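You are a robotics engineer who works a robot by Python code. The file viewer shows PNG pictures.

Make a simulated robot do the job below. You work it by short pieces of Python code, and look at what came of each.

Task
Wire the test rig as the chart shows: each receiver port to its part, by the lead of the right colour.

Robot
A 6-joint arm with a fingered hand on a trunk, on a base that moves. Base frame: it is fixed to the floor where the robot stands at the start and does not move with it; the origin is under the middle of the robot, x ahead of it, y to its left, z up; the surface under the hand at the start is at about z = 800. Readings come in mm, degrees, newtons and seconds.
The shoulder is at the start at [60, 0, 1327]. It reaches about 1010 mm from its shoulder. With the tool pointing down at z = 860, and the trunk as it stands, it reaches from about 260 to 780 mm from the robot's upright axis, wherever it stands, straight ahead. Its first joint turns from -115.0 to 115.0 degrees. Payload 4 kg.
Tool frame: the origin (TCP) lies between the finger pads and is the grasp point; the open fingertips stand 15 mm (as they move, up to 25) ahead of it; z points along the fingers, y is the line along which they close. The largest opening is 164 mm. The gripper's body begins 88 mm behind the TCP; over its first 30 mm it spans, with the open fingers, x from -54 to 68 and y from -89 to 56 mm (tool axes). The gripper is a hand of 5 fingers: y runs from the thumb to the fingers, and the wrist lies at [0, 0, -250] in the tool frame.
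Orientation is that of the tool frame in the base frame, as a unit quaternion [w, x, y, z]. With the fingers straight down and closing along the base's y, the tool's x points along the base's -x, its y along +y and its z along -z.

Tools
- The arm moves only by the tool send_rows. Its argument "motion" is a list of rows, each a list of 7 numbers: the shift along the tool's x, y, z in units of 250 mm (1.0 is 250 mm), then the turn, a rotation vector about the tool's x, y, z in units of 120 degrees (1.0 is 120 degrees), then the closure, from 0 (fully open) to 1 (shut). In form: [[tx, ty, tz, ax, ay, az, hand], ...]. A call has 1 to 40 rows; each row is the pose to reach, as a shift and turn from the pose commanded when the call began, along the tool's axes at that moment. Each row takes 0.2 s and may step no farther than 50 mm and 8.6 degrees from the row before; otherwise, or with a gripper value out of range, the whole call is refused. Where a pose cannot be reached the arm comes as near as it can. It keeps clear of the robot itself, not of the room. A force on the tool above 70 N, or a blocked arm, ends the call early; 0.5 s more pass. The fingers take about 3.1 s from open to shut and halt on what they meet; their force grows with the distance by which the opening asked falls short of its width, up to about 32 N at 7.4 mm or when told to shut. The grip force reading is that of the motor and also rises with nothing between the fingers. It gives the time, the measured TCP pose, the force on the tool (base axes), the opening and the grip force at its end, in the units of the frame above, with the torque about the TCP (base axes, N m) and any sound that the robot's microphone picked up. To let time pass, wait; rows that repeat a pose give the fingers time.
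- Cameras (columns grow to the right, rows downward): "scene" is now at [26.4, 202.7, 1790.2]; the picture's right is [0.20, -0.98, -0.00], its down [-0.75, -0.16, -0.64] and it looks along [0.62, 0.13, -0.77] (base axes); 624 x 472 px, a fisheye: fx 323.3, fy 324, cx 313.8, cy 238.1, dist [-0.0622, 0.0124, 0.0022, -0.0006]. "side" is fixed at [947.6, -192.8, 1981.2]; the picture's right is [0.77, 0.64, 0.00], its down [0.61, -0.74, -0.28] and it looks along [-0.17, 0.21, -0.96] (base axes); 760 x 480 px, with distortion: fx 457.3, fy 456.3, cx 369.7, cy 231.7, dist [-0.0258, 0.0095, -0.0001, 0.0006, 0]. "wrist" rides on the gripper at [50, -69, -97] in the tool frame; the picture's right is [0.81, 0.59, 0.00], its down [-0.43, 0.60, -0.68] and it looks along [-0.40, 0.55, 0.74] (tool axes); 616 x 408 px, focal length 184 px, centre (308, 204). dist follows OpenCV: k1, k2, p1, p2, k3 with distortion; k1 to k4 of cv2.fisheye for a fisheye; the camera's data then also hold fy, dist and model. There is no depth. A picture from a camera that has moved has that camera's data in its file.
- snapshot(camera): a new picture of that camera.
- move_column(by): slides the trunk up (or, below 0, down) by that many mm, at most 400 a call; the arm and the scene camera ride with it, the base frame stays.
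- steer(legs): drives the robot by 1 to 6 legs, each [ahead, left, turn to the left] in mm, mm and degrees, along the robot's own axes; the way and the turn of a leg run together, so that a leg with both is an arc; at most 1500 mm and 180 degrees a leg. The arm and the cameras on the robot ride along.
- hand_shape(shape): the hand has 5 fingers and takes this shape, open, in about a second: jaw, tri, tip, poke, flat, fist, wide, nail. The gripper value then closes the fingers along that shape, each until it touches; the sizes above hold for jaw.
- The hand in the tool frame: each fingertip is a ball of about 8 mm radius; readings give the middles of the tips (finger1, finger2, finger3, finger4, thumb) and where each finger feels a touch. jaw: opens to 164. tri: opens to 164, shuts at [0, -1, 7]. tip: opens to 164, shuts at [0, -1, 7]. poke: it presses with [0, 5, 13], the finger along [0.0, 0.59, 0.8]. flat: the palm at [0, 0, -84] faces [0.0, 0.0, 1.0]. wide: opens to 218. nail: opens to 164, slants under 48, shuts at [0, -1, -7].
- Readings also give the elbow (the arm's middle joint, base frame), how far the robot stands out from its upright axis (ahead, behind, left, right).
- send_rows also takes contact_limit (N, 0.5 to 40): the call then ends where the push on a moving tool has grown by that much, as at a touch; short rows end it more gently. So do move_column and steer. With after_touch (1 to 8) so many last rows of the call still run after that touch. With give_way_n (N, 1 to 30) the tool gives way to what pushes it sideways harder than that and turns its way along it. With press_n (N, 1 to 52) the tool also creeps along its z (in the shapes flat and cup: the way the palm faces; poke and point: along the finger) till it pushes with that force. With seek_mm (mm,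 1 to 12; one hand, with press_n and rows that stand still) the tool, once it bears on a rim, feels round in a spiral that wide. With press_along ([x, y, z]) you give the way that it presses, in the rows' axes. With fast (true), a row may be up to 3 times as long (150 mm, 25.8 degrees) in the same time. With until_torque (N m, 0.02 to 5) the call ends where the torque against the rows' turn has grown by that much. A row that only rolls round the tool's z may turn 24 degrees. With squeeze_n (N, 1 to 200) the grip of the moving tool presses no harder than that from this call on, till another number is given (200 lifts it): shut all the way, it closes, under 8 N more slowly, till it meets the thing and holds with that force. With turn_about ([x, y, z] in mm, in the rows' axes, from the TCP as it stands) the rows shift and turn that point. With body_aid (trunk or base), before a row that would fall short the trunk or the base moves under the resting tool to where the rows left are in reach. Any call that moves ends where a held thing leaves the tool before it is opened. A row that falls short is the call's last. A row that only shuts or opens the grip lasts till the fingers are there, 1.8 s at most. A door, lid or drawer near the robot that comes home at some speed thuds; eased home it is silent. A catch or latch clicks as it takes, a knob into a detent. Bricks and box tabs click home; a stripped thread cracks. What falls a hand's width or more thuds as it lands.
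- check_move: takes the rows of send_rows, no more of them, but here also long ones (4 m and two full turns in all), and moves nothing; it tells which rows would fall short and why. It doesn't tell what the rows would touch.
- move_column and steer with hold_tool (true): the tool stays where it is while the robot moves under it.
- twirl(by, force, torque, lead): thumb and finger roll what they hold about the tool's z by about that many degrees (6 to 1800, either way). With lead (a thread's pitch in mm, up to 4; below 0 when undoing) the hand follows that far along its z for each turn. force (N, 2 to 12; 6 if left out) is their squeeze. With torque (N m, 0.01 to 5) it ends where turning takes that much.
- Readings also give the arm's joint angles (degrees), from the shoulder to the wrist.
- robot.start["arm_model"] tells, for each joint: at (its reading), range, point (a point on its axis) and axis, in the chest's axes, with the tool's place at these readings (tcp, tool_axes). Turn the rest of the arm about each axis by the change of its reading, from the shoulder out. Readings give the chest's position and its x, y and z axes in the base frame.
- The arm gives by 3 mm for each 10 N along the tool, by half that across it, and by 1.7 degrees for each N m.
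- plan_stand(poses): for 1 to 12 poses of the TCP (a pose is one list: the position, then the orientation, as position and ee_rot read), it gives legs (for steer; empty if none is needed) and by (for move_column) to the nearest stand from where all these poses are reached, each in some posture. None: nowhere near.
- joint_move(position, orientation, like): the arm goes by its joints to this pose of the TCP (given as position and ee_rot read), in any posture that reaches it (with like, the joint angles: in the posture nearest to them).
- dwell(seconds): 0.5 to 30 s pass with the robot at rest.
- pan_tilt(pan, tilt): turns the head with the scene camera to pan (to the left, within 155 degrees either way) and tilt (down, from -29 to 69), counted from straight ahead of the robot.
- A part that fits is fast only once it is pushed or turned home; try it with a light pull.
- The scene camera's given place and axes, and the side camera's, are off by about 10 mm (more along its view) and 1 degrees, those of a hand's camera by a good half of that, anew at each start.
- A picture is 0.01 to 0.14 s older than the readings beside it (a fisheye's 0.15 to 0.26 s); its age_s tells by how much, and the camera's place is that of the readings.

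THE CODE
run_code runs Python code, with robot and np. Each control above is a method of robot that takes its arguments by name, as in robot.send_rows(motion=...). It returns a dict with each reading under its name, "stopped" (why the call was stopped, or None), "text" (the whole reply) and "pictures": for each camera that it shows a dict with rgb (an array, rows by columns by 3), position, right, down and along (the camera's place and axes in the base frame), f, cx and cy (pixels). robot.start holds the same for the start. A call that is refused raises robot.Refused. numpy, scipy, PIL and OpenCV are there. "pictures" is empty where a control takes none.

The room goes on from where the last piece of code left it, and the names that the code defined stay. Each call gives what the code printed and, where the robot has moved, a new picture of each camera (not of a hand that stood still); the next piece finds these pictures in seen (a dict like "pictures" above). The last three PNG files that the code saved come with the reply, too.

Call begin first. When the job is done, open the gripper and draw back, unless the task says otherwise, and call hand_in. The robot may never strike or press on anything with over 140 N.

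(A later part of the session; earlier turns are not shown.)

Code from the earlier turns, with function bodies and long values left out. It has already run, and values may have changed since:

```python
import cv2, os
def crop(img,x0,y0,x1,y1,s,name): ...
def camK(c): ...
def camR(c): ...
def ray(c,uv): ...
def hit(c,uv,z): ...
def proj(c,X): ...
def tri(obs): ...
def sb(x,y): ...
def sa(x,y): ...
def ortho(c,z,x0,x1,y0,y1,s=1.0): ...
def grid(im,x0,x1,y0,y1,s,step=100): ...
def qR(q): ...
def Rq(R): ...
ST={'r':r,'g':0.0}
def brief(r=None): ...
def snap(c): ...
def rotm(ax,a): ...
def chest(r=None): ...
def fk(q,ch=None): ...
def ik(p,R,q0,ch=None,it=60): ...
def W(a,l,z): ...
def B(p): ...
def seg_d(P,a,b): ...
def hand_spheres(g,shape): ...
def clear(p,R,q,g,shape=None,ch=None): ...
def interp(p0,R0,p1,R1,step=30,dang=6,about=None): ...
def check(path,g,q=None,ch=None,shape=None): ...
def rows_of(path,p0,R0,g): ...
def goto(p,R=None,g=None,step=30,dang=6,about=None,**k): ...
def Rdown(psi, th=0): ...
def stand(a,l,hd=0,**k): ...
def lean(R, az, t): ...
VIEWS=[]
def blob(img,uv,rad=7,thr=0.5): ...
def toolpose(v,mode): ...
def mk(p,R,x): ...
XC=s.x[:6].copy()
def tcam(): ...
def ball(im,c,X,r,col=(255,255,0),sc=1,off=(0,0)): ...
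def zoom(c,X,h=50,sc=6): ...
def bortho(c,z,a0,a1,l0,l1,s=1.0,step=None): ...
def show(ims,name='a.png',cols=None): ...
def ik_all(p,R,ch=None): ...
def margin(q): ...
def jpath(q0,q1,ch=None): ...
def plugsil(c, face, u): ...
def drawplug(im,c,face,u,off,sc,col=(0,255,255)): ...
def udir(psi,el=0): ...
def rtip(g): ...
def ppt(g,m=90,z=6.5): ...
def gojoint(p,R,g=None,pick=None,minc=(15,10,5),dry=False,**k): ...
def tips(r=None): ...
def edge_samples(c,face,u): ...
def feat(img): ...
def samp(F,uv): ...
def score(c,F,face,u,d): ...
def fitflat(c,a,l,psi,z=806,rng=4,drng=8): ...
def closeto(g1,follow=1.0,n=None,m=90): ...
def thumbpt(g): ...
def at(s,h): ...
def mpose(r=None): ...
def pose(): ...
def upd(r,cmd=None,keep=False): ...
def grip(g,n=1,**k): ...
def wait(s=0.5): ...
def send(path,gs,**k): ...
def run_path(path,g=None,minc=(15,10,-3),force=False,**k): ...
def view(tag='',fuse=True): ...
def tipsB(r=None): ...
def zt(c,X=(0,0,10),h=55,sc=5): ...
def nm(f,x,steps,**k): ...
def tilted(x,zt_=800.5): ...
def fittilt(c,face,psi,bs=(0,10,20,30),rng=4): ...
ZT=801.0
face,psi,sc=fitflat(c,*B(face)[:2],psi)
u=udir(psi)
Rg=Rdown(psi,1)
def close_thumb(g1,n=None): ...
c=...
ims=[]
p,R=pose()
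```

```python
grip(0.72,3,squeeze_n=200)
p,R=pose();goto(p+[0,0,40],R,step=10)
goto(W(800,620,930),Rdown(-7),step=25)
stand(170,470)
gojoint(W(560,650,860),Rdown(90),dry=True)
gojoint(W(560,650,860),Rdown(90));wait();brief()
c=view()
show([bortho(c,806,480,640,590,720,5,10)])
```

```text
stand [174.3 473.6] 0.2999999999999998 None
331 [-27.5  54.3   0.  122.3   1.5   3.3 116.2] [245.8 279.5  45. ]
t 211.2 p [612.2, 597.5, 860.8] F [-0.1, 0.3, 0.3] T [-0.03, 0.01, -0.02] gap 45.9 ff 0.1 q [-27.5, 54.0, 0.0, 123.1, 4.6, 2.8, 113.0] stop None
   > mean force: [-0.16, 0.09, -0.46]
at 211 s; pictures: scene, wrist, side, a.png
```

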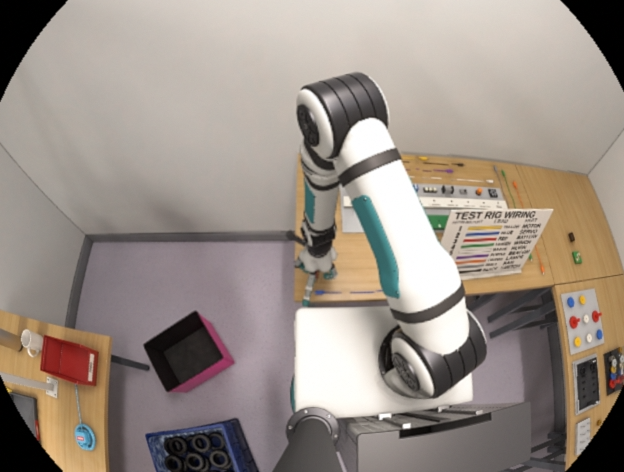

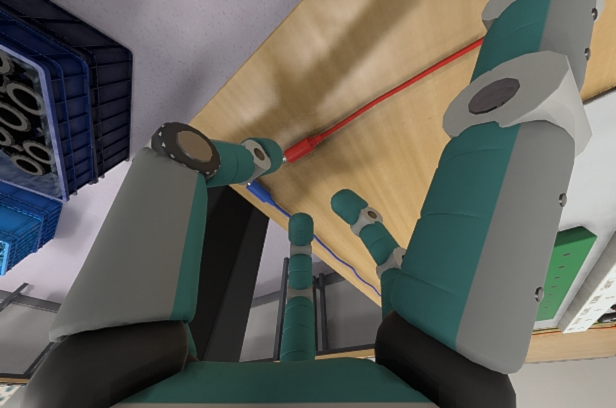

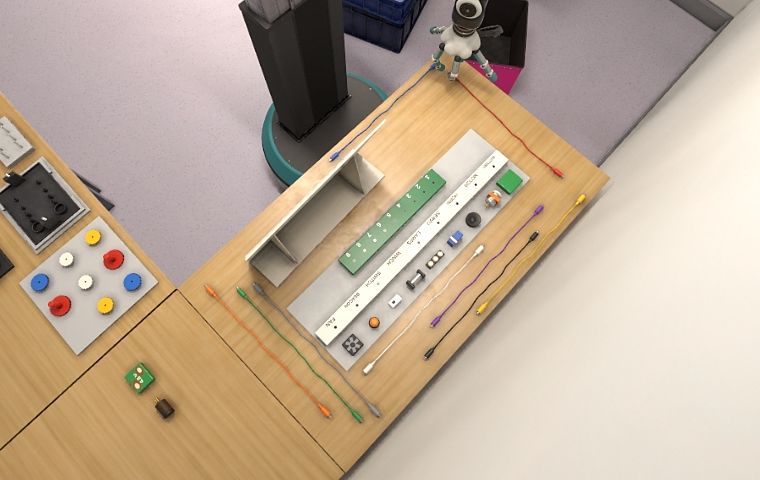

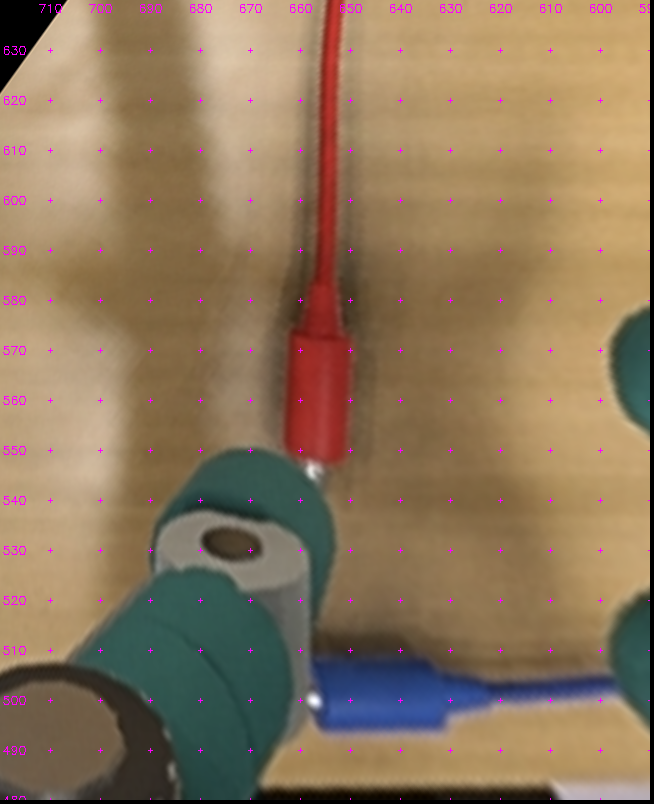

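```python
upd(robot.move_column(by=-80,hold_tool=True));brief()
gojoint(W(560,655,845),Rdown(-92));wait();c=view();brief()
face,psi,sc=fitflat(c,549,657,178);u=udir(psi);print(B(face),psi,sc)
def cross_pose(face,psi,h,s=12.0):
    R=Rdown(psi+90);mid=np.r_[(face-s*udir(psi))[:2],ZT+h]
    return mid-R@np.array([0,-1.4,6.7]),R
ims=[];im,off=zoom(c,face-10*u,50,5);drawplug(im,c,face,u,off,5);ims.append(im)
goto(*cross_pose(face,psi,22),g=0.82,step=8);grip(0.82,2);wait()
goto(*cross_pose(face,psi,6),step=1.5,contact_limit=2.5,minc=(15,10,-10));tips();print(tipsB()[[1,2,4]])
ims.append(zt(view(fuse=False),h=50))
grip(1.0,4,squeeze_n=5);tips();ims.append(zt(view(fuse=False),h=50))
p,R=pose();goto(p+[0,0,25],R,step=5);tips();ims.append(zt(view(fuse=False),h=50))
wait(3);tips();ims.append(zt(view(fuse=False),h=50))
show(ims,cols=3)
```

```text
t 212.9 p [613.7, 596.3, 859.9] F [-0.6, -0.7, 1.0] T [-0.01, 0.0, 0.01] gap 45.9 ff 0.1 q [-27.6, 40.1, 0.0, 129.5, 1.2, 10.2, 116.5] stop None
t 219.4 p [613.4, 602.0, 846.6] F [-0.4, -0.4, 0.0] T [0.02, -0.02, 0.01] gap 45.9 ff 0.1 q [-28.7, 43.0, 0.0, 127.7, -1.7, 9.4, -57.2] stop None
   > mean force: [0.12, 0.0, 0.35]
[549.9 656.1 806. ] 175.94636586862848 0.2800530022756192
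STOPPED stopped in row 11: the force on the tool changed by as much as was asked; the commanded pose now lies on the row's line, as far along as the tool got
gap 30.2 ff 0.0 F [0.2, 0.6, 0.2] tips [[112.6, -37.6, -10.4], [14.2, 18.1, 5.5], [-13.1, 18.0, 6.1], [-113.5, -37.7, -10.4], [0.6, -23.1, 5.5]] touch None stop stopped in row 11: the force on the tool changed by as much as was asked; the commanded pose now lies on the row's line, as far along as the tool got
[[548.7 676.8 810.1]
 [575.9 674.8 809.4]
 [559.4 634.7 810.2]]
gap 11.0 ff 4.8 F [-0.1, -1.0, 3.6] tips [[112.8, -35.3, -9.6], [8.1, 10.8, 6.0], [-7.9, 10.2, 6.0], [-111.0, -36.2, -10.2], [0.3, -13.5, 6.6]] touch [None, [7.5, 4.9, 8.1], [-6.6, 4.6, 8.3], None, [-0.5, -8.8, 11.6]] stop None
gap 10.0 ff 5.1 F [1.6, -0.1, 0.1] tips [[97.6, -32.1, 0.9], [7.1, 10.3, 6.6], [-7.9, 10.2, 6.0], [-93.4, -29.4, 3.0], [0.3, -13.5, 6.6]] touch [None, [7.2, 5.1, 8.6], [-7.0, 4.4, 8.9], None, [-0.4, -7.7, 8.4]] stop None
gap 11.8 ff 5.0 F [-0.2, -0.5, 0.1] tips [[96.9, -32.5, 1.0], [8.7, 9.9, 6.0], [-7.9, 10.2, 6.0], [-93.4, -29.4, 3.0], [-0.5, -13.0, 6.1]] touch [None, [7.9, 4.5, 8.4], [-7.4, 5.0, 7.5], None, [0.1, -7.1, 8.1]] stop None
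at 230 s; pictures: scene, wrist, side, a.png
```

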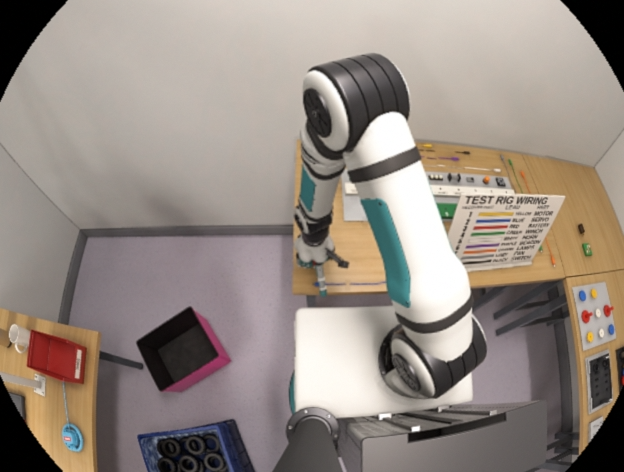

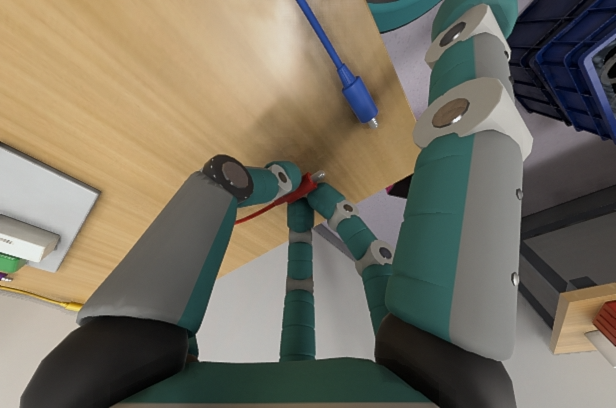

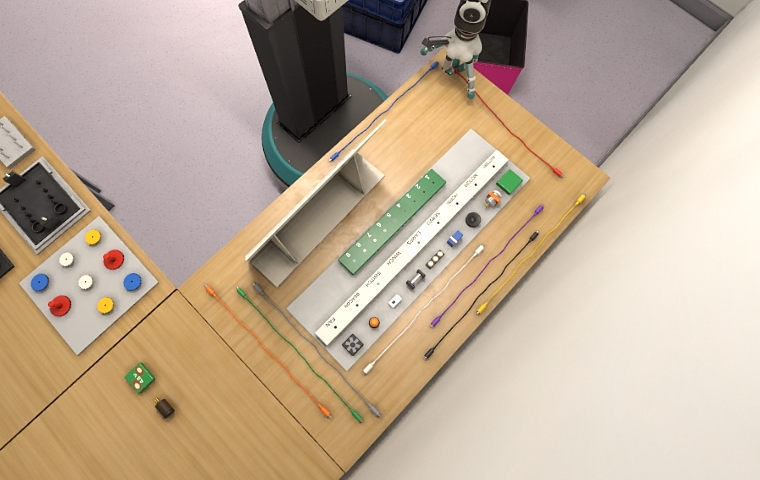

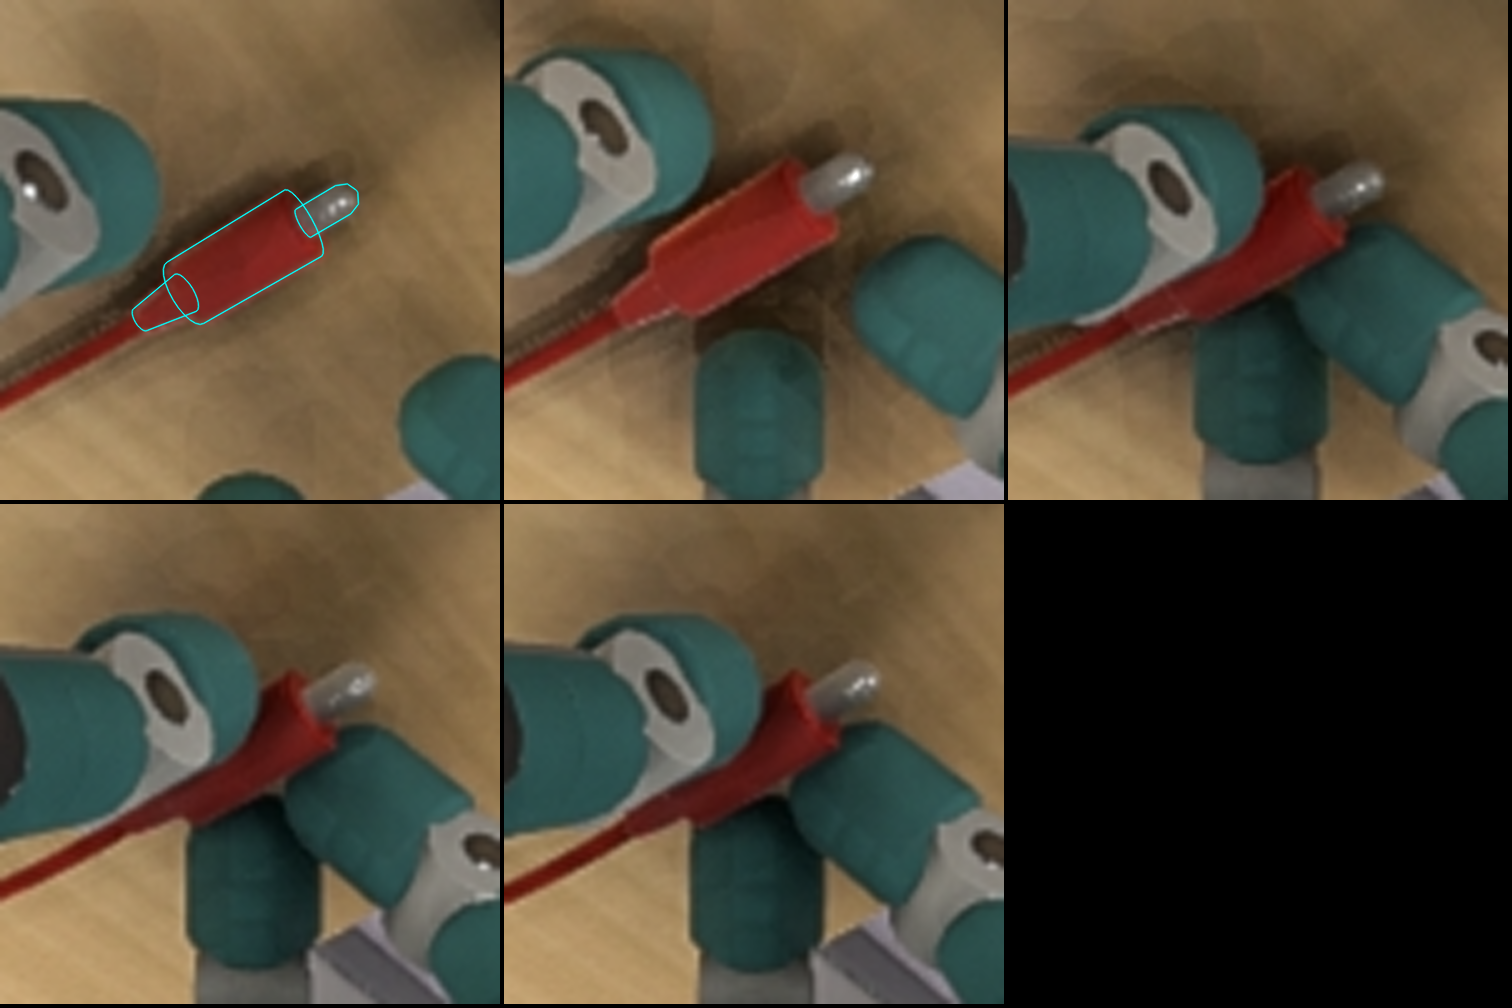

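```python
CV=[]
for v in VIEWS:
    c=mk(*toolpose(v,'avg'),XC);c['rgb']=v['rgb'];CV.append(c)
show([bortho(CV[i],823.5,690,960,300,580,3,20) for i in (1,10,3,8)],cols=2)
print('plate corner',B(tri([(CV[1],(541,13)),(CV[2],(883-616,0.5)),(CV[7],(337,1051-816))][::2])[0]))
print('plate far corner',B(tri([(CV[0],(341,236)),(CV[10],(372,1414-1224))])[0]),B(tri([(CV[1],(541,13)),(CV[8],(976-616,1071-816))])[0]))
```

```text
plate corner [716.2 561.5 802. ]
plate far corner [937.8 564.1 802. ] [717.4 553.5 811.4]
at 230 s; pictures: a.png
```

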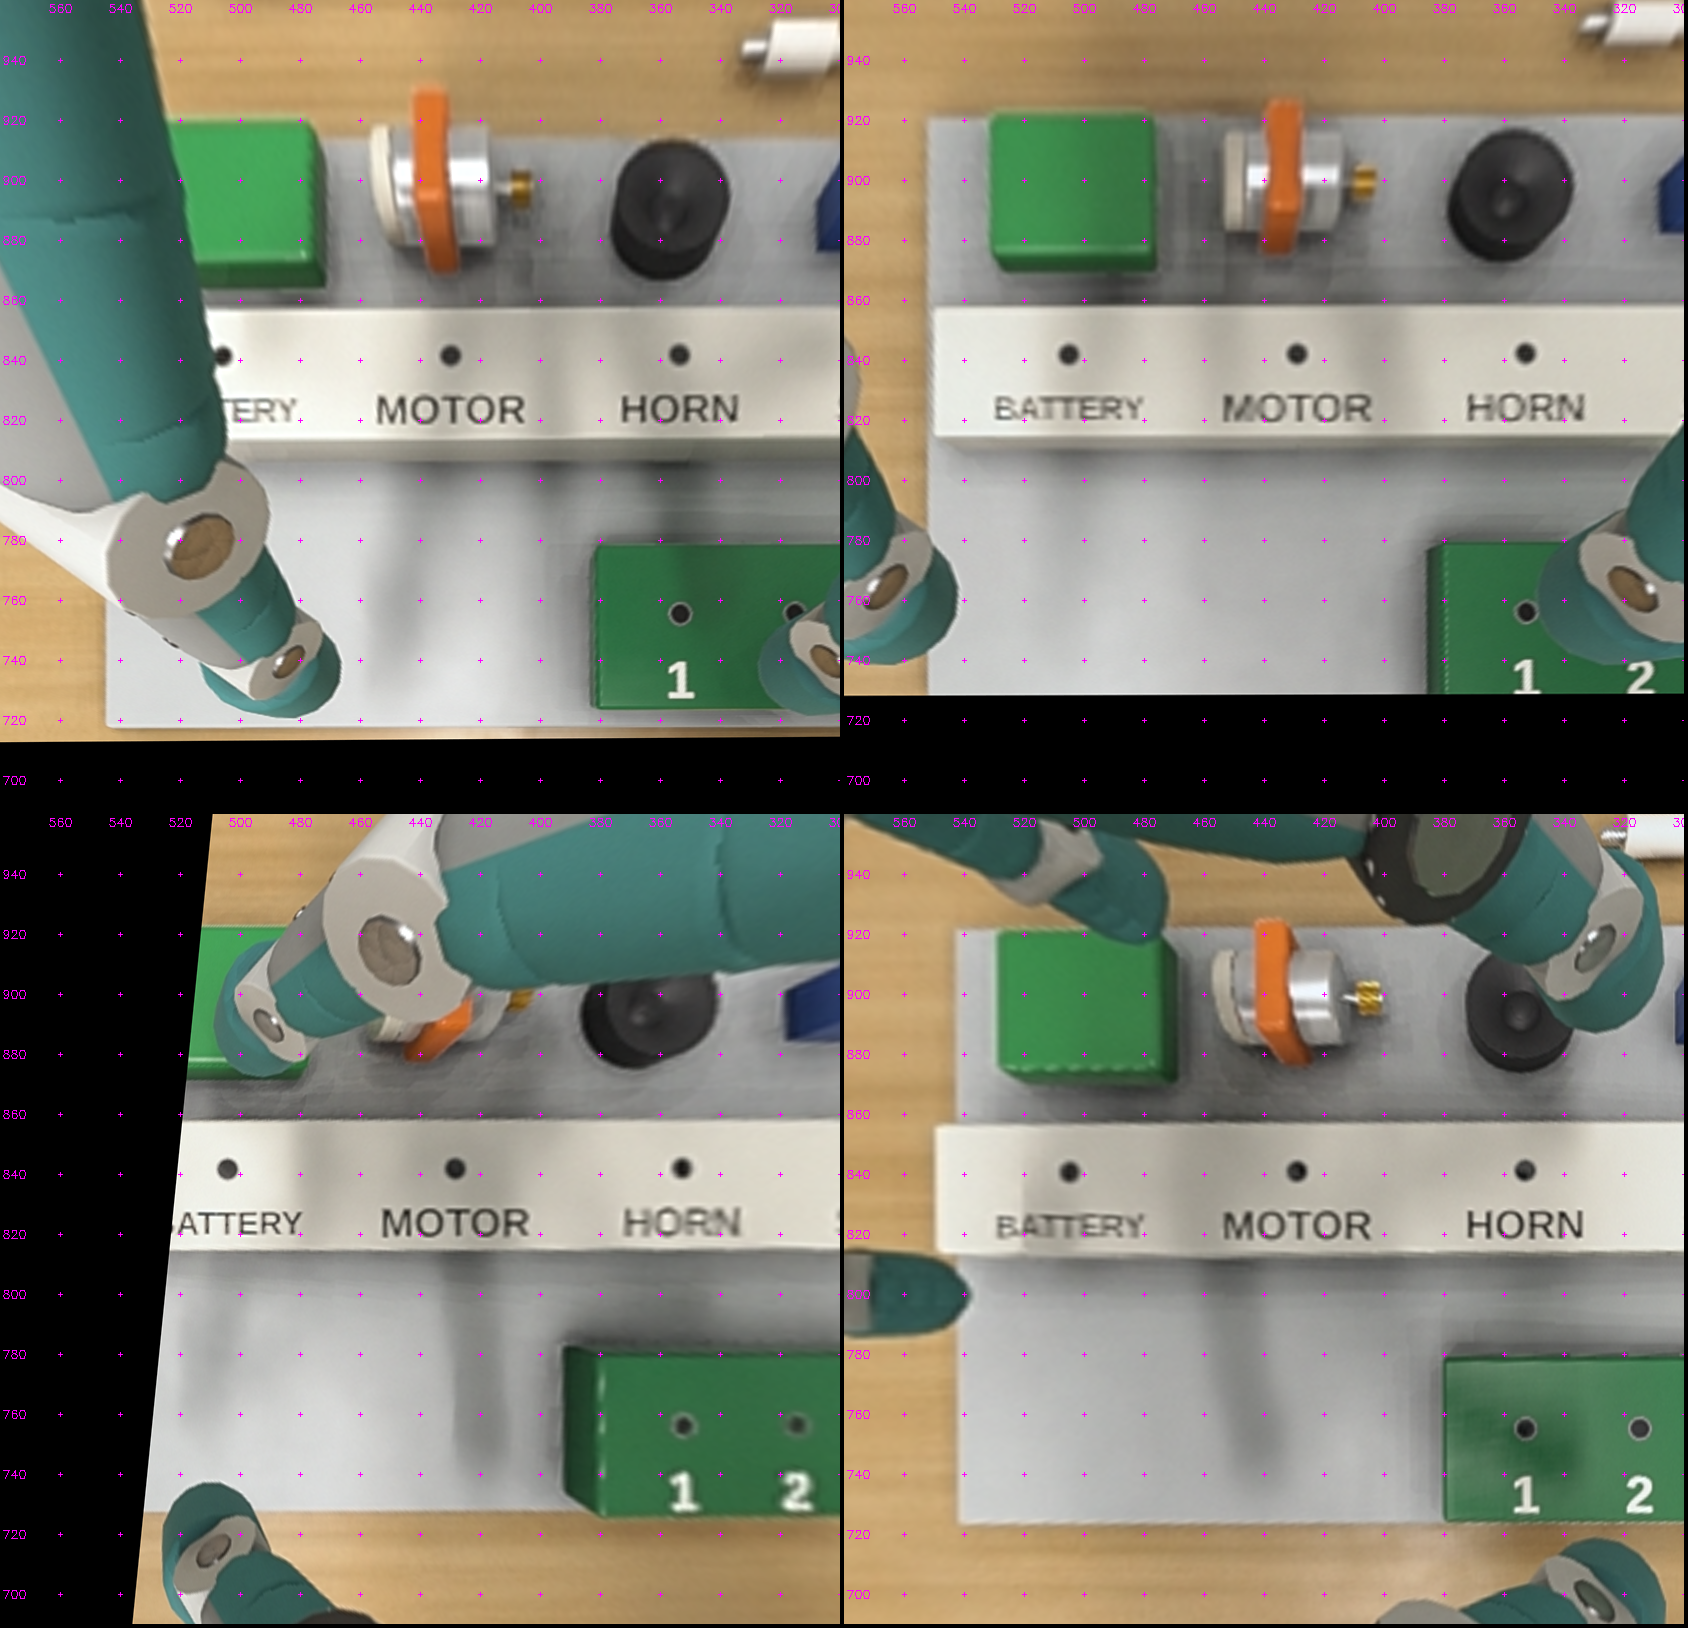

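```python
ZB=823.5
def Rx(psx): return Rdown(psx+90)   # tool x toward bench heading psx
def fithand(c,f0,u0,grid=True):
    # plug pose in the tool frame, held by the three tips
    ct=tcam();F=feat(c['rgb']);Fs=cv2.GaussianBlur(F,(0,0),1.0)
    def dec(x):
        b,y=np.radians(x[0]),np.radians(x[1]);uu=np.array([np.cos(b)*np.cos(y),np.sin(y),np.sin(b)*np.cos(y)])
        n=np.array([-np.sin(b),0,np.cos(b)])
        return np.array([0,-1.3+x[4],6.5])+n*x[2]+uu*x[3],uu
    return dec
p,R=pose()
goto(p+[0,0,40],R,step=15)
apex=W(724.5,380,ZB);R1=Rx(163)
def corner_pose(zt_,x=-10.5): return apex-R1@np.array([x,-1.5,zt_]),R1
goto(corner_pose(50)[0],R1,step=20);tips()
goto(*corner_pose(24),step=8);wait();tips();c=view()
im,off=zoom(c,apex,70,5)
for P_ in ([apex,W(779,380,ZB)],[apex,W(724.5,320,ZB)]):
    q=((proj(c,np.array(P_))-off+0.5)*5).astype(int);cv2.line(im,tuple(q[0]),tuple(q[1]),(0,255,255),1)
drawplug(im,tcam(),np.array([12,-1.5,10.5]),np.array([1.,0,0]),off,5)
show([im])
```

```text
gap 10.4 ff 5.3 F [-0.8, -0.3, 0.1] tips [[96.9, -32.5, 1.0], [8.8, 10.7, 5.2], [-8.1, 10.9, 7.1], [-93.4, -29.4, 3.0], [0.3, -12.1, 6.1]] touch [None, [8.0, 4.7, 7.8], [-8.1, 4.8, 7.6], None, [-0.2, -7.1, 8.0]] stop None
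gap 10.1 ff 5.0 F [0.5, -0.7, 0.1] tips [[96.9, -32.5, 1.0], [7.6, 11.1, 6.8], [-8.1, 10.9, 7.1], [-93.4, -29.4, 3.0], [0.3, -12.1, 6.1]] touch [None, [7.9, 4.7, 7.8], [-8.3, 5.3, 7.3], None, [0.2, -7.2, 9.4]] stop None
at 238 s; pictures: scene, wrist, side, a.png
```

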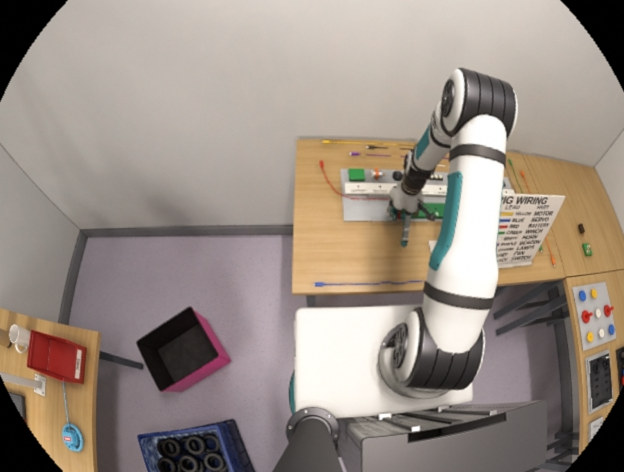

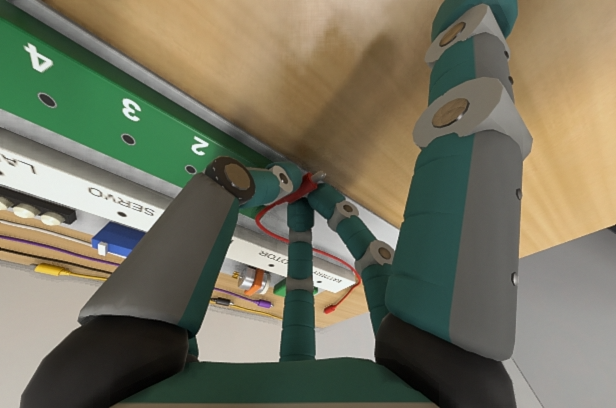

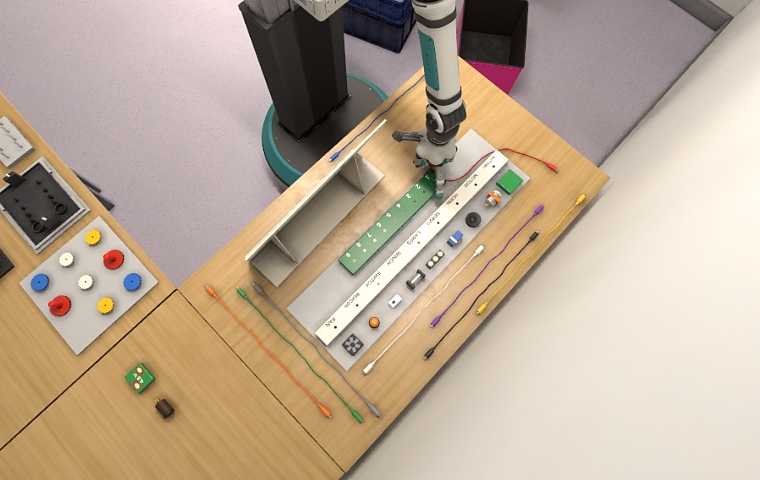

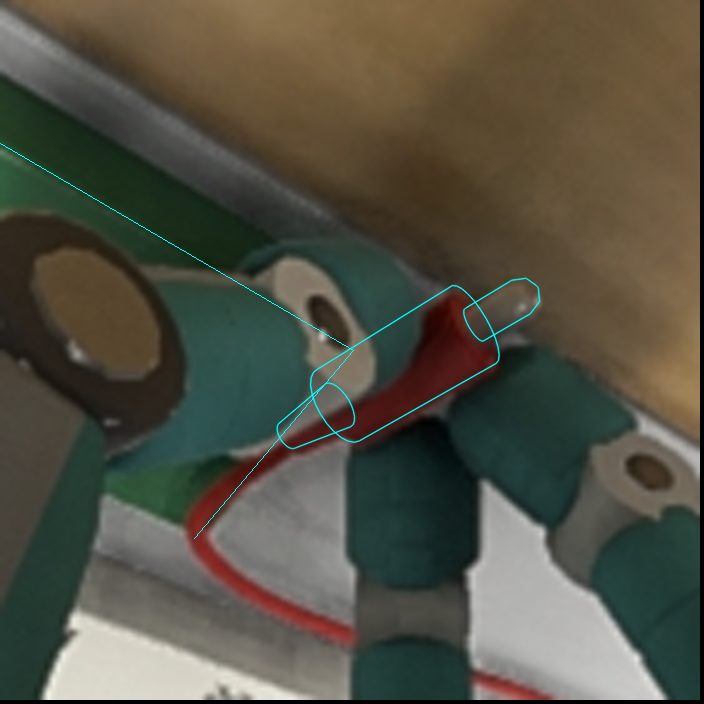

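```python
ims=[]
for z_ in (16,13,10,7):
    goto(*corner_pose(z_),step=1.5,squeeze_n=4);tips();ims.append(zt(view(fuse=False),h=45,sc=5))
    if ST['r']['stopped']: break
show(ims,cols=2)
```

```text
gap 10.0 ff 3.7 F [-0.8, 0.7, 1.3] tips [[95.7, -31.2, 1.7], [8.0, 10.4, 6.7], [-7.8, 11.4, 6.2], [-95.4, -30.9, 1.0], [-0.4, -13.0, 7.0]] touch [None, [8.1, 3.6, 7.8], [-8.1, 5.4, 7.8], None, [0.4, -7.4, 8.9]] stop None
gap 10.0 ff 4.4 F [-1.8, 0.3, 5.9] tips [[95.7, -31.2, 1.7], [7.7, 11.2, 7.3], [-7.8, 11.4, 6.2], [-96.9, -31.3, 1.6], [-0.4, -13.0, 7.0]] touch [None, [8.5, 3.8, 7.6], [-8.4, 4.9, 7.9], None, [-1.1, -7.4, 7.1]] stop None
gap 11.4 ff 4.4 F [-2.4, 1.7, 4.1] tips [[97.9, -32.0, 1.3], [9.8, 10.3, 6.3], [-7.8, 11.4, 6.2], [-98.2, -30.5, 1.1], [0.9, -13.0, 6.5]] touch [None, [8.7, 4.2, 8.2], [-8.1, 5.0, 6.1], None, [0.2, -7.4, 8.1]] stop None
gap 11.2 ff 3.9 F [-2.0, -0.1, 1.8] tips [[97.9, -32.0, 1.3], [9.8, 10.3, 6.3], [-7.8, 11.4, 6.2], [-98.2, -30.5, 1.1], [0.9, -13.0, 6.5]] touch [None, [7.1, 4.0, 9.6], [-6.8, 4.6, 5.1], None, [-0.3, -7.0, 7.1]] stop None
at 245 s; pictures: scene, wrist, side, a.png
```

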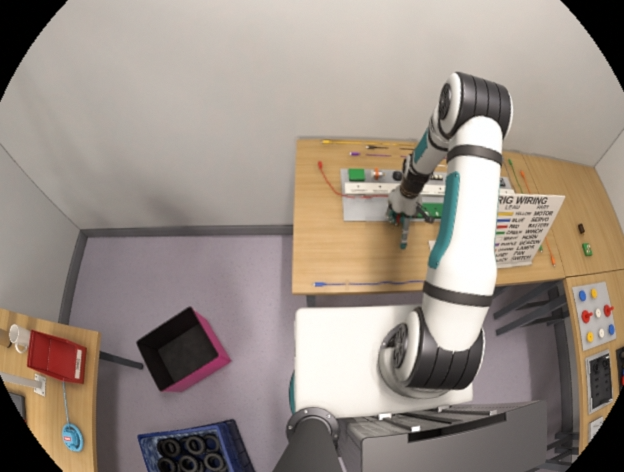

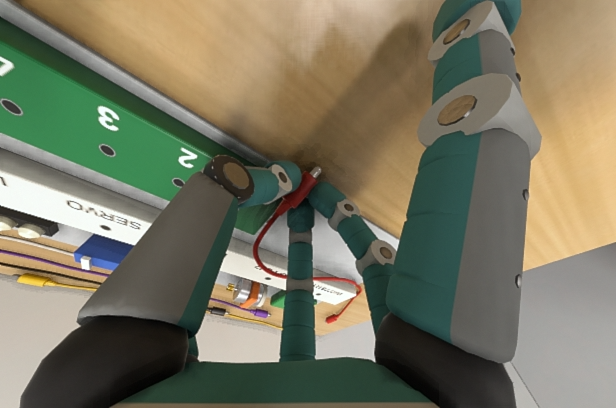

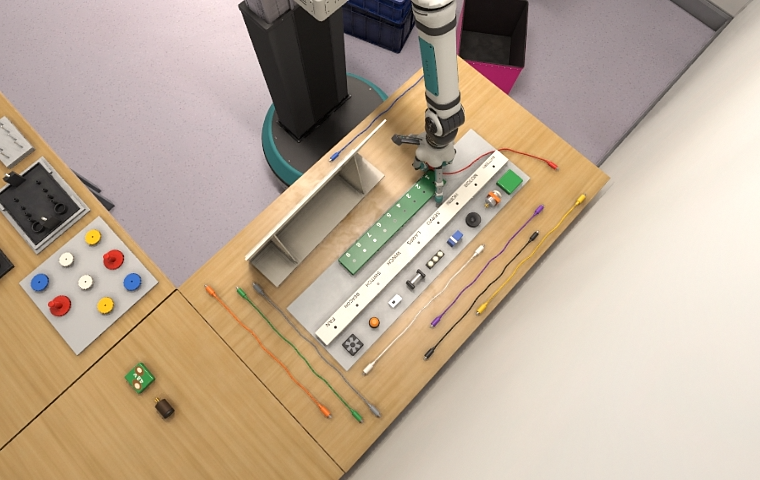

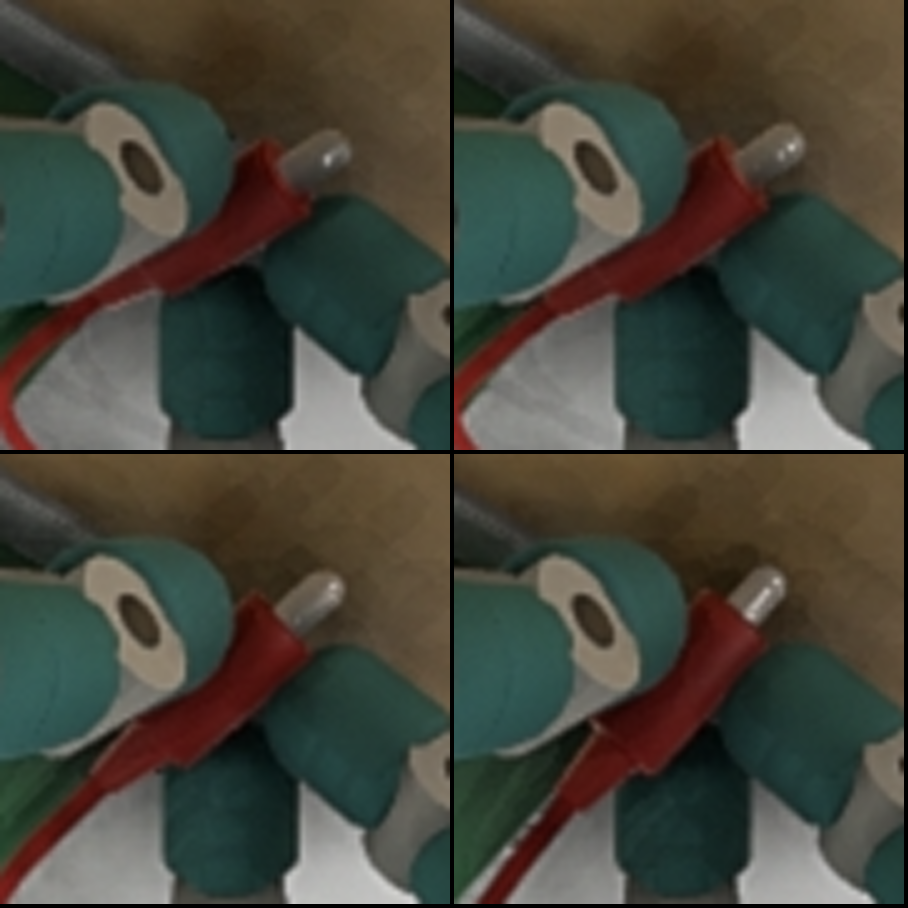

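```python
def sphere_pts(c,X,r):
    d=np.array(X,float)-c['position'];D=np.linalg.norm(d);d/=D
    e1=np.cross(d,[0.3,0.5,0.8]);e1/=np.linalg.norm(e1);e2=np.cross(d,e1);t=np.linspace(0,2*np.pi,32)
    return proj(c,np.array(X)+r*D/np.sqrt(D*D-r*r)*(np.outer(np.cos(t),e1)+np.outer(np.sin(t),e2)))
def thumb_hull(T):
    ct=tcam();return cv2.convexHull(np.vstack([sphere_pts(ct,T+[0,-0.5,0],9.2),sphere_pts(ct,T+[0,-16,-13],10.5),sphere_pts(ct,T+[0,-30,-35],10.5)]).astype(np.float32)).reshape(-1,2)
def fproj(c,X):
    Xc=(X-c['position'])@np.c_[c['right'],c['down'],c['along']]
    return Xc[:,:2]/Xc[:,2:]*c['f']+[c['cx'],c['cy']]
_t=np.linspace(0,2*np.pi,24,endpoint=False);_cs=np.c_[np.cos(_t),np.sin(_t)]
def plugsil(c,face,u):
    e1=np.cross(u,[0.31,0.87,0.2]);e1/=np.linalg.norm(e1);e2=np.cross(u,e1);C=_cs@np.array([e1,e2])
    pj=proj if c.get('model') else fproj
    return [cv2.convexHull(pj(c,np.vstack([face+u*s+r*C for s,r in rs])).astype(np.float32)).reshape(-1,2) for rs in ([(0,6),(-24,6)],[(0,2.5),(7.5,2.5),(9.2,1.8),(10,0.3)],[(-24,3.6),(-34,2.2)])]
def hdec(x):
    b,y=np.radians(x[0]),np.radians(x[1]);uu=np.array([np.cos(b)*np.cos(y),np.sin(y),np.sin(b)*np.cos(y)])
    n=np.array([-np.sin(b),0,np.cos(b)])
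    return np.array([0,-1.3+x[4],6.5])+n*x[2]+uu*x[3],uu
def inside(poly,pts):
    seg=np.roll(poly,-1,0)-poly;cr=seg[None,:,0]*(pts[:,None,1]-poly[None,:,1])-seg[None,:,1]*(pts[:,None,0]-poly[None,:,0])
    return (cr>=0).all(1)|(cr<=0).all(1)
def fithand(c,b0,s0=12,rng=25,tipsr=None,verbose=True):
    ct=tcam();F=feat(c['rgb']);Fs=cv2.GaussianBlur(F,(0,0),1.0)
    T=np.array(tipsr if tipsr is not None else ST['r']['fingertips'])[[1,2,4]];occ=thumb_hull(T[2])
    def cost(x,F,d):
        face,uu=hdec(x);pt,nn,w=edge_samples(ct,face,uu);S=plugsil(ct,face,uu)
        vis=~inside(occ,pt+d*nn);vis[60:]&=~inside(S[0].astype(float),pt[60:]+d*nn[60:])
        vis[:60]&=~inside(S[2].astype(float),pt[:60]+d*nn[:60])
        a=samp(F,pt-d*nn);b=samp(F,pt+d*nn);ref=np.median(a[:60][vis[:60]],0) if vis[:60].any() else a[0]
        e=np.linalg.norm(a-b,axis=1);eb=np.linalg.norm(b-ref,axis=1)-np.linalg.norm(a-ref,axis=1)
        e[:60]=0.5*(e[:60]+eb[:60]);e[80:]=0.5*(e[80:]+eb[80:]);w=w*vis;w[60:]*=1.5
        sc=(np.minimum(e,0.45)*w).sum()/(w.sum()+5)
        D=T-face;dist=np.linalg.norm(D-np.outer(D@uu,uu),axis=1)
        return -sc+0.004*((dist-12.4)**2).sum()+0.00005*x[1]**2
    G=[(b,0,n,s,-1.0*np.sin(np.radians(b))**2) for b in np.arange(b0-rng,b0+rng+1,7) for n in (-2,0,2,4) for s in np.arange(s0-6,s0+6.1,2)]
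    G.sort(key=lambda x:cost(x,Fs,1.6));out=[]
    for x in G[:3]:
        x,fv=nm(lambda x:cost(x,Fs,1.5),np.array(x,float),[4,3,1,1,0.7]);x,fv=nm(lambda x:cost(x,F,1.0),x,[3,3,.7,.7,.5]);out.append((fv,x))
    out.sort(key=lambda t:t[0]);x=out[0][1];face,uu=hdec(x)
    if verbose: print('fit',[(round(-float(a),3),b) for a,b in out],'tip',face+10*uu)
    im,off=zoom(ct|{'rgb':c['rgb']},np.array([0,0,10.]),42,6);drawplug(im,ct,face,uu,off,6)
    return x,face,uu,im
c=view(fuse=False);x,f_,u_,im=fithand(c,25);ims=[im]
goto(*corner_pose(4.5),step=1.5);tips();c=view(fuse=False);x,f_,u_,im=fithand(c,35);ims.append(im)
show(ims)
```

```text
fit [(0.309, array([37.6,  0.7,  0.8, 12.9,  0.7])), (0.308, array([36.5, -0. ,  1.1, 12.8,  0.7])), (0.306, array([37.9,  0.7,  1.3, 13.2,  0.9]))] tip [17.6 -0.3 21.1]
gap 11.2 ff 3.8 F [-1.1, 0.4, 0.3] tips [[97.9, -32.0, 1.3], [9.8, 10.3, 6.3], [-8.7, 11.2, 6.4], [-98.2, -30.5, 1.1], [0.9, -13.0, 6.5]] touch [None, [7.5, 4.6, 8.9], [-7.2, 5.4, 3.9], None, [-1.7, -7.0, 6.9]] stop None
fit [(0.281, array([46.4,  0.9,  0.3, 12.8,  0.9])), (0.281, array([46.2,  0.8,  0.4, 12.9,  1. ])), (0.279, array([47.3,  1.3,  1. , 13.2,  1.2]))] tip [15.5 -0.  23.3]
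at 246 s; pictures: scene, wrist, side, a.png
```

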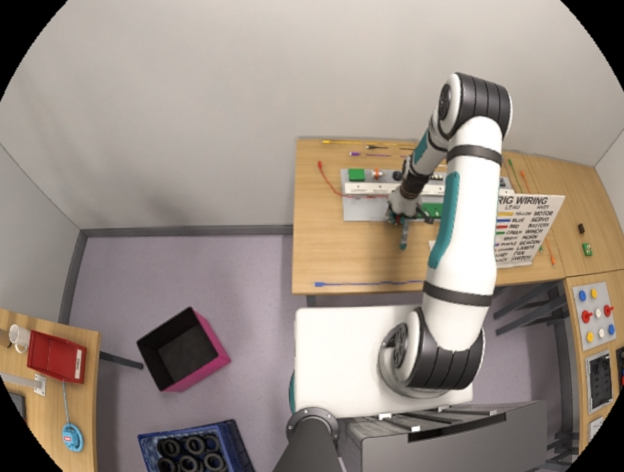

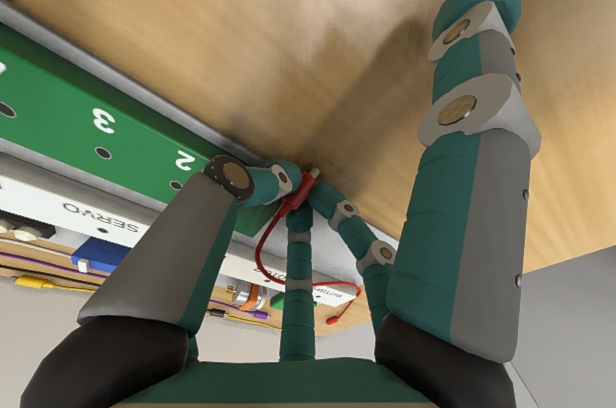

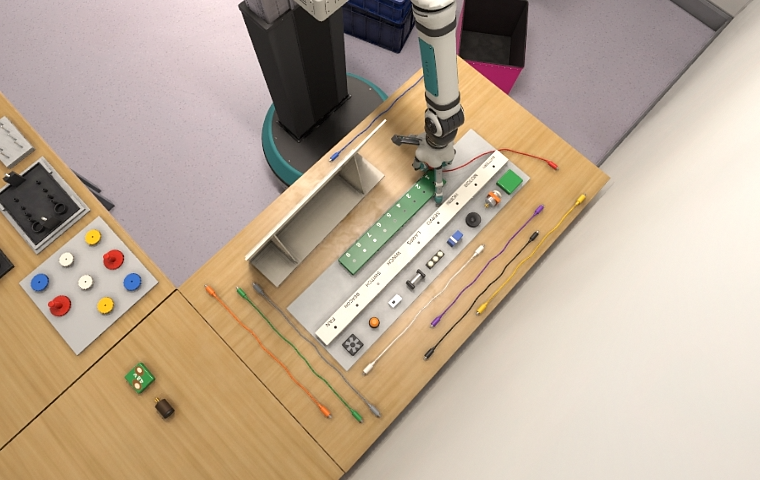

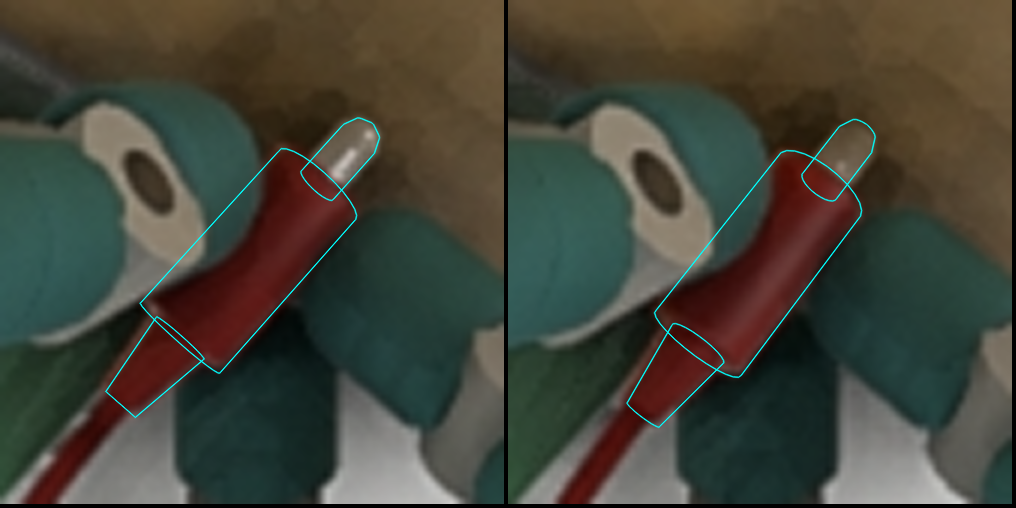

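```python
goto(*corner_pose(3),step=1.5);tips()
goto(*corner_pose(45),step=8);tips()
c=view();x,f_,u_,im=fithand(c,50);ims=[im]
R2=Rx(270);wall=W(748,380,ZB)
def wall_pose(xw,zw): return wall-R2@np.array([xw,0,zw]),R2
goto(*wall_pose(22,45),dang=6);tips()
goto(*wall_pose(20,18.5),step=6);wait();tips();c=view();x,f_,u_,im=fithand(c,50);ims.append(im)
for xw,zw,b in [(12,20,60),(7,21.5,75),(2.5,23,88)]:
    goto(*wall_pose(xw,zw),step=1.5);tips();c=view(fuse=False);x,f_,u_,im=fithand(c,b,rng=14);ims.append(im)
    if ST['r']['stopped']: break
show(ims,cols=3)
```

```text
gap 11.5 ff 4.0 F [-1.2, -1.0, 1.4] tips [[97.9, -32.0, 1.3], [7.3, 11.3, 6.0], [-8.7, 11.2, 6.4], [-98.2, -30.5, 1.1], [0.2, -11.2, 5.8]] touch [None, [5.2, 5.0, 7.8], [-6.0, 5.0, 5.1], None, [-1.5, -6.3, 6.4]] stop None
gap 11.6 ff 3.6 F [0.8, 0.6, -0.2] tips [[97.9, -32.0, 1.3], [7.3, 11.3, 6.0], [-8.7, 11.2, 6.4], [-98.2, -30.5, 1.1], [0.2, -11.2, 5.8]] touch [None, [5.6, 5.5, 9.0], [-6.8, 6.4, 5.0], None, [-0.8, -6.4, 6.9]] stop None
fit [(0.32, array([54.2,  4.3,  1.3, 13.2,  2.2])), (0.32, array([54. ,  4.2,  1.3, 13.2,  2.2])), (0.32, array([53.4,  3.9,  1.2, 13.1,  2.1]))] tip [12.5  2.6 26. ]
Traceback (most recent call last):
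  File "code34", line 7, in <module>
    goto(*wall_pose(22,45),dang=6);tips()
    ~~~~^^^^^^^^^^^^^^^^^^^^^^^^^^
  File "code7", line 85, in goto
    r=run_path(interp(p0,R0,np.array(p,float),R,step,dang,about),g,**k)
  File "code23", line 27, in run_path
    raise RuntimeError(f'path not ok: clear {m} err {e:.4f} jump {j:.0f} q {q}')
RuntimeError: path not ok: clear [ 31.9 247.6  53. ] err 0.2784 jump 6 q [   8.2   49.8    0.   101.9    0.    28.3 -172. ]
at 249 s; pictures: scene, wrist, side
```

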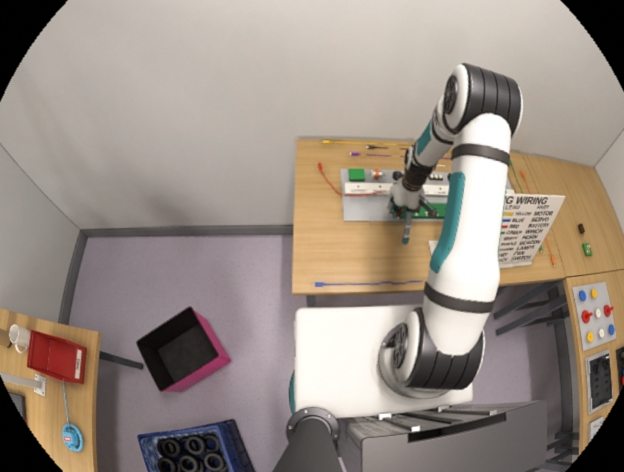

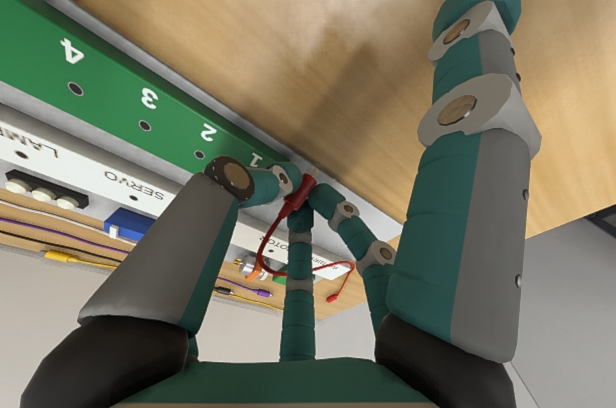

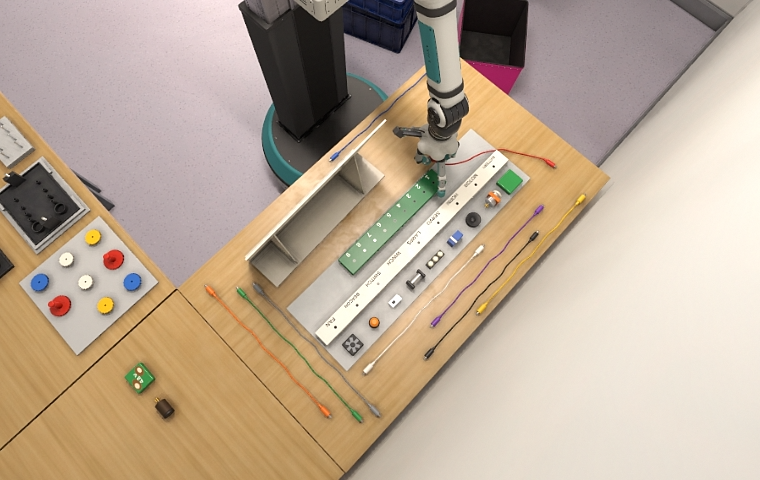

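```python
R2=Rx(180);wall=W(779,366,ZB)
def wall_pose(xw,zw): return wall-R2@np.array([xw,0,zw]),R2
ims=[]
goto(*wall_pose(20,45),dang=6,step=20);tips()
goto(*wall_pose(18,19),step=6);wait();tips();c=view();x,f_,u_,im=fithand(c,55,rng=14);ims.append(im)
for xw,zw,b in [(12,20,60),(7,21.5,75),(2.5,23,88)]:
    goto(*wall_pose(xw,zw),step=1.5);tips();c=view(fuse=False);x,f_,u_,im=fithand(c,b,rng=14);ims.append(im)
    if ST['r']['stopped']: break
show(ims,cols=2)
```

```text
gap 11.6 ff 3.9 F [0.2, -0.1, -0.1] tips [[97.9, -32.0, 1.3], [7.3, 11.3, 6.0], [-7.8, 11.7, 5.6], [-98.2, -30.5, 1.1], [0.2, -11.2, 5.8]] touch [None, [5.6, 5.2, 9.5], [-6.1, 5.9, 4.2], None, [0.1, -5.2, 5.7]] stop None
gap 11.6 ff 3.5 F [0.1, 0.9, -0.2] tips [[97.9, -32.0, 1.3], [7.3, 11.3, 6.0], [-7.8, 11.7, 5.6], [-98.2, -30.5, 1.1], [0.2, -11.2, 5.8]] touch [None, [6.2, 5.2, 9.3], [-5.9, 6.2, 5.5], None, [-1.1, -5.6, 6.0]] stop None
fit [(0.309, array([50.1,  0.6,  0.6, 13.1,  2.1])), (0.307, array([49.4,  0.2,  0.3, 12.9,  1.9])), (0.299, array([46. , -1.8,  0.2, 12.7,  1.8]))] tip [14.3  1.  24.6]
gap 10.9 ff 4.1 F [0.7, 0.0, 0.5] tips [[97.9, -32.0, 1.3], [6.9, 11.3, 6.4], [-7.9, 10.9, 7.4], [-98.2, -30.5, 1.1], [0.2, -11.2, 5.8]] touch [None, [4.5, 5.3, 8.4], [-6.0, 5.8, 5.3], None, [-1.0, -6.6, 7.9]] stop None
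fit [(0.326, array([59.8,  1.4,  1.5, 13.5,  1.8])), (0.325, array([60. ,  1.6,  1.5, 13.5,  1.8])), (0.325, array([61.6,  2.9,  1.5, 13.7,  1.9]))] tip [10.6  1.1 27.6]
gap 11.4 ff 4.2 F [0.6, 0.1, 0.0] tips [[97.9, -32.0, 1.3], [6.3, 9.4, 5.7], [-8.3, 10.9, 5.9], [-98.2, -30.5, 1.1], [0.2, -11.2, 5.8]] touch [None, [2.3, 5.5, 7.6], [-5.2, 6.4, 5.0], None, [-0.9, -6.1, 5.7]] stop None
fit [(0.345, array([72.2, -3.1,  2. , 12.8,  1.6])), (0.342, array([71.7, -3.1,  2. , 12.7,  1.6])), (0.341, array([73.9, -1.6,  1.8, 13.2,  1.4]))] tip [ 5.  -0.9 28.8]
gap 11.0 ff 3.7 F [1.1, -0.1, -0.6] tips [[97.9, -32.0, 1.3], [6.9, 8.4, 5.8], [-8.3, 10.9, 5.9], [-98.2, -30.5, 1.1], [0.2, -11.2, 5.8]] touch [None, [1.4, 5.1, 6.1], [-5.1, 6.2, 6.8], None, [-1.2, -6.1, 5.8]] stop None
fit [(0.341, array([85.8, -6. ,  2.5, 13.5,  1.6])), (0.339, array([82.8, -9.8,  2.3, 13.1,  1.5])), (0.328, array([85.4, -6.4,  1.8, 11.9,  0.8]))] tip [-0.8 -2.1 30. ]
at 257 s; pictures: scene, wrist, side, a.png
```

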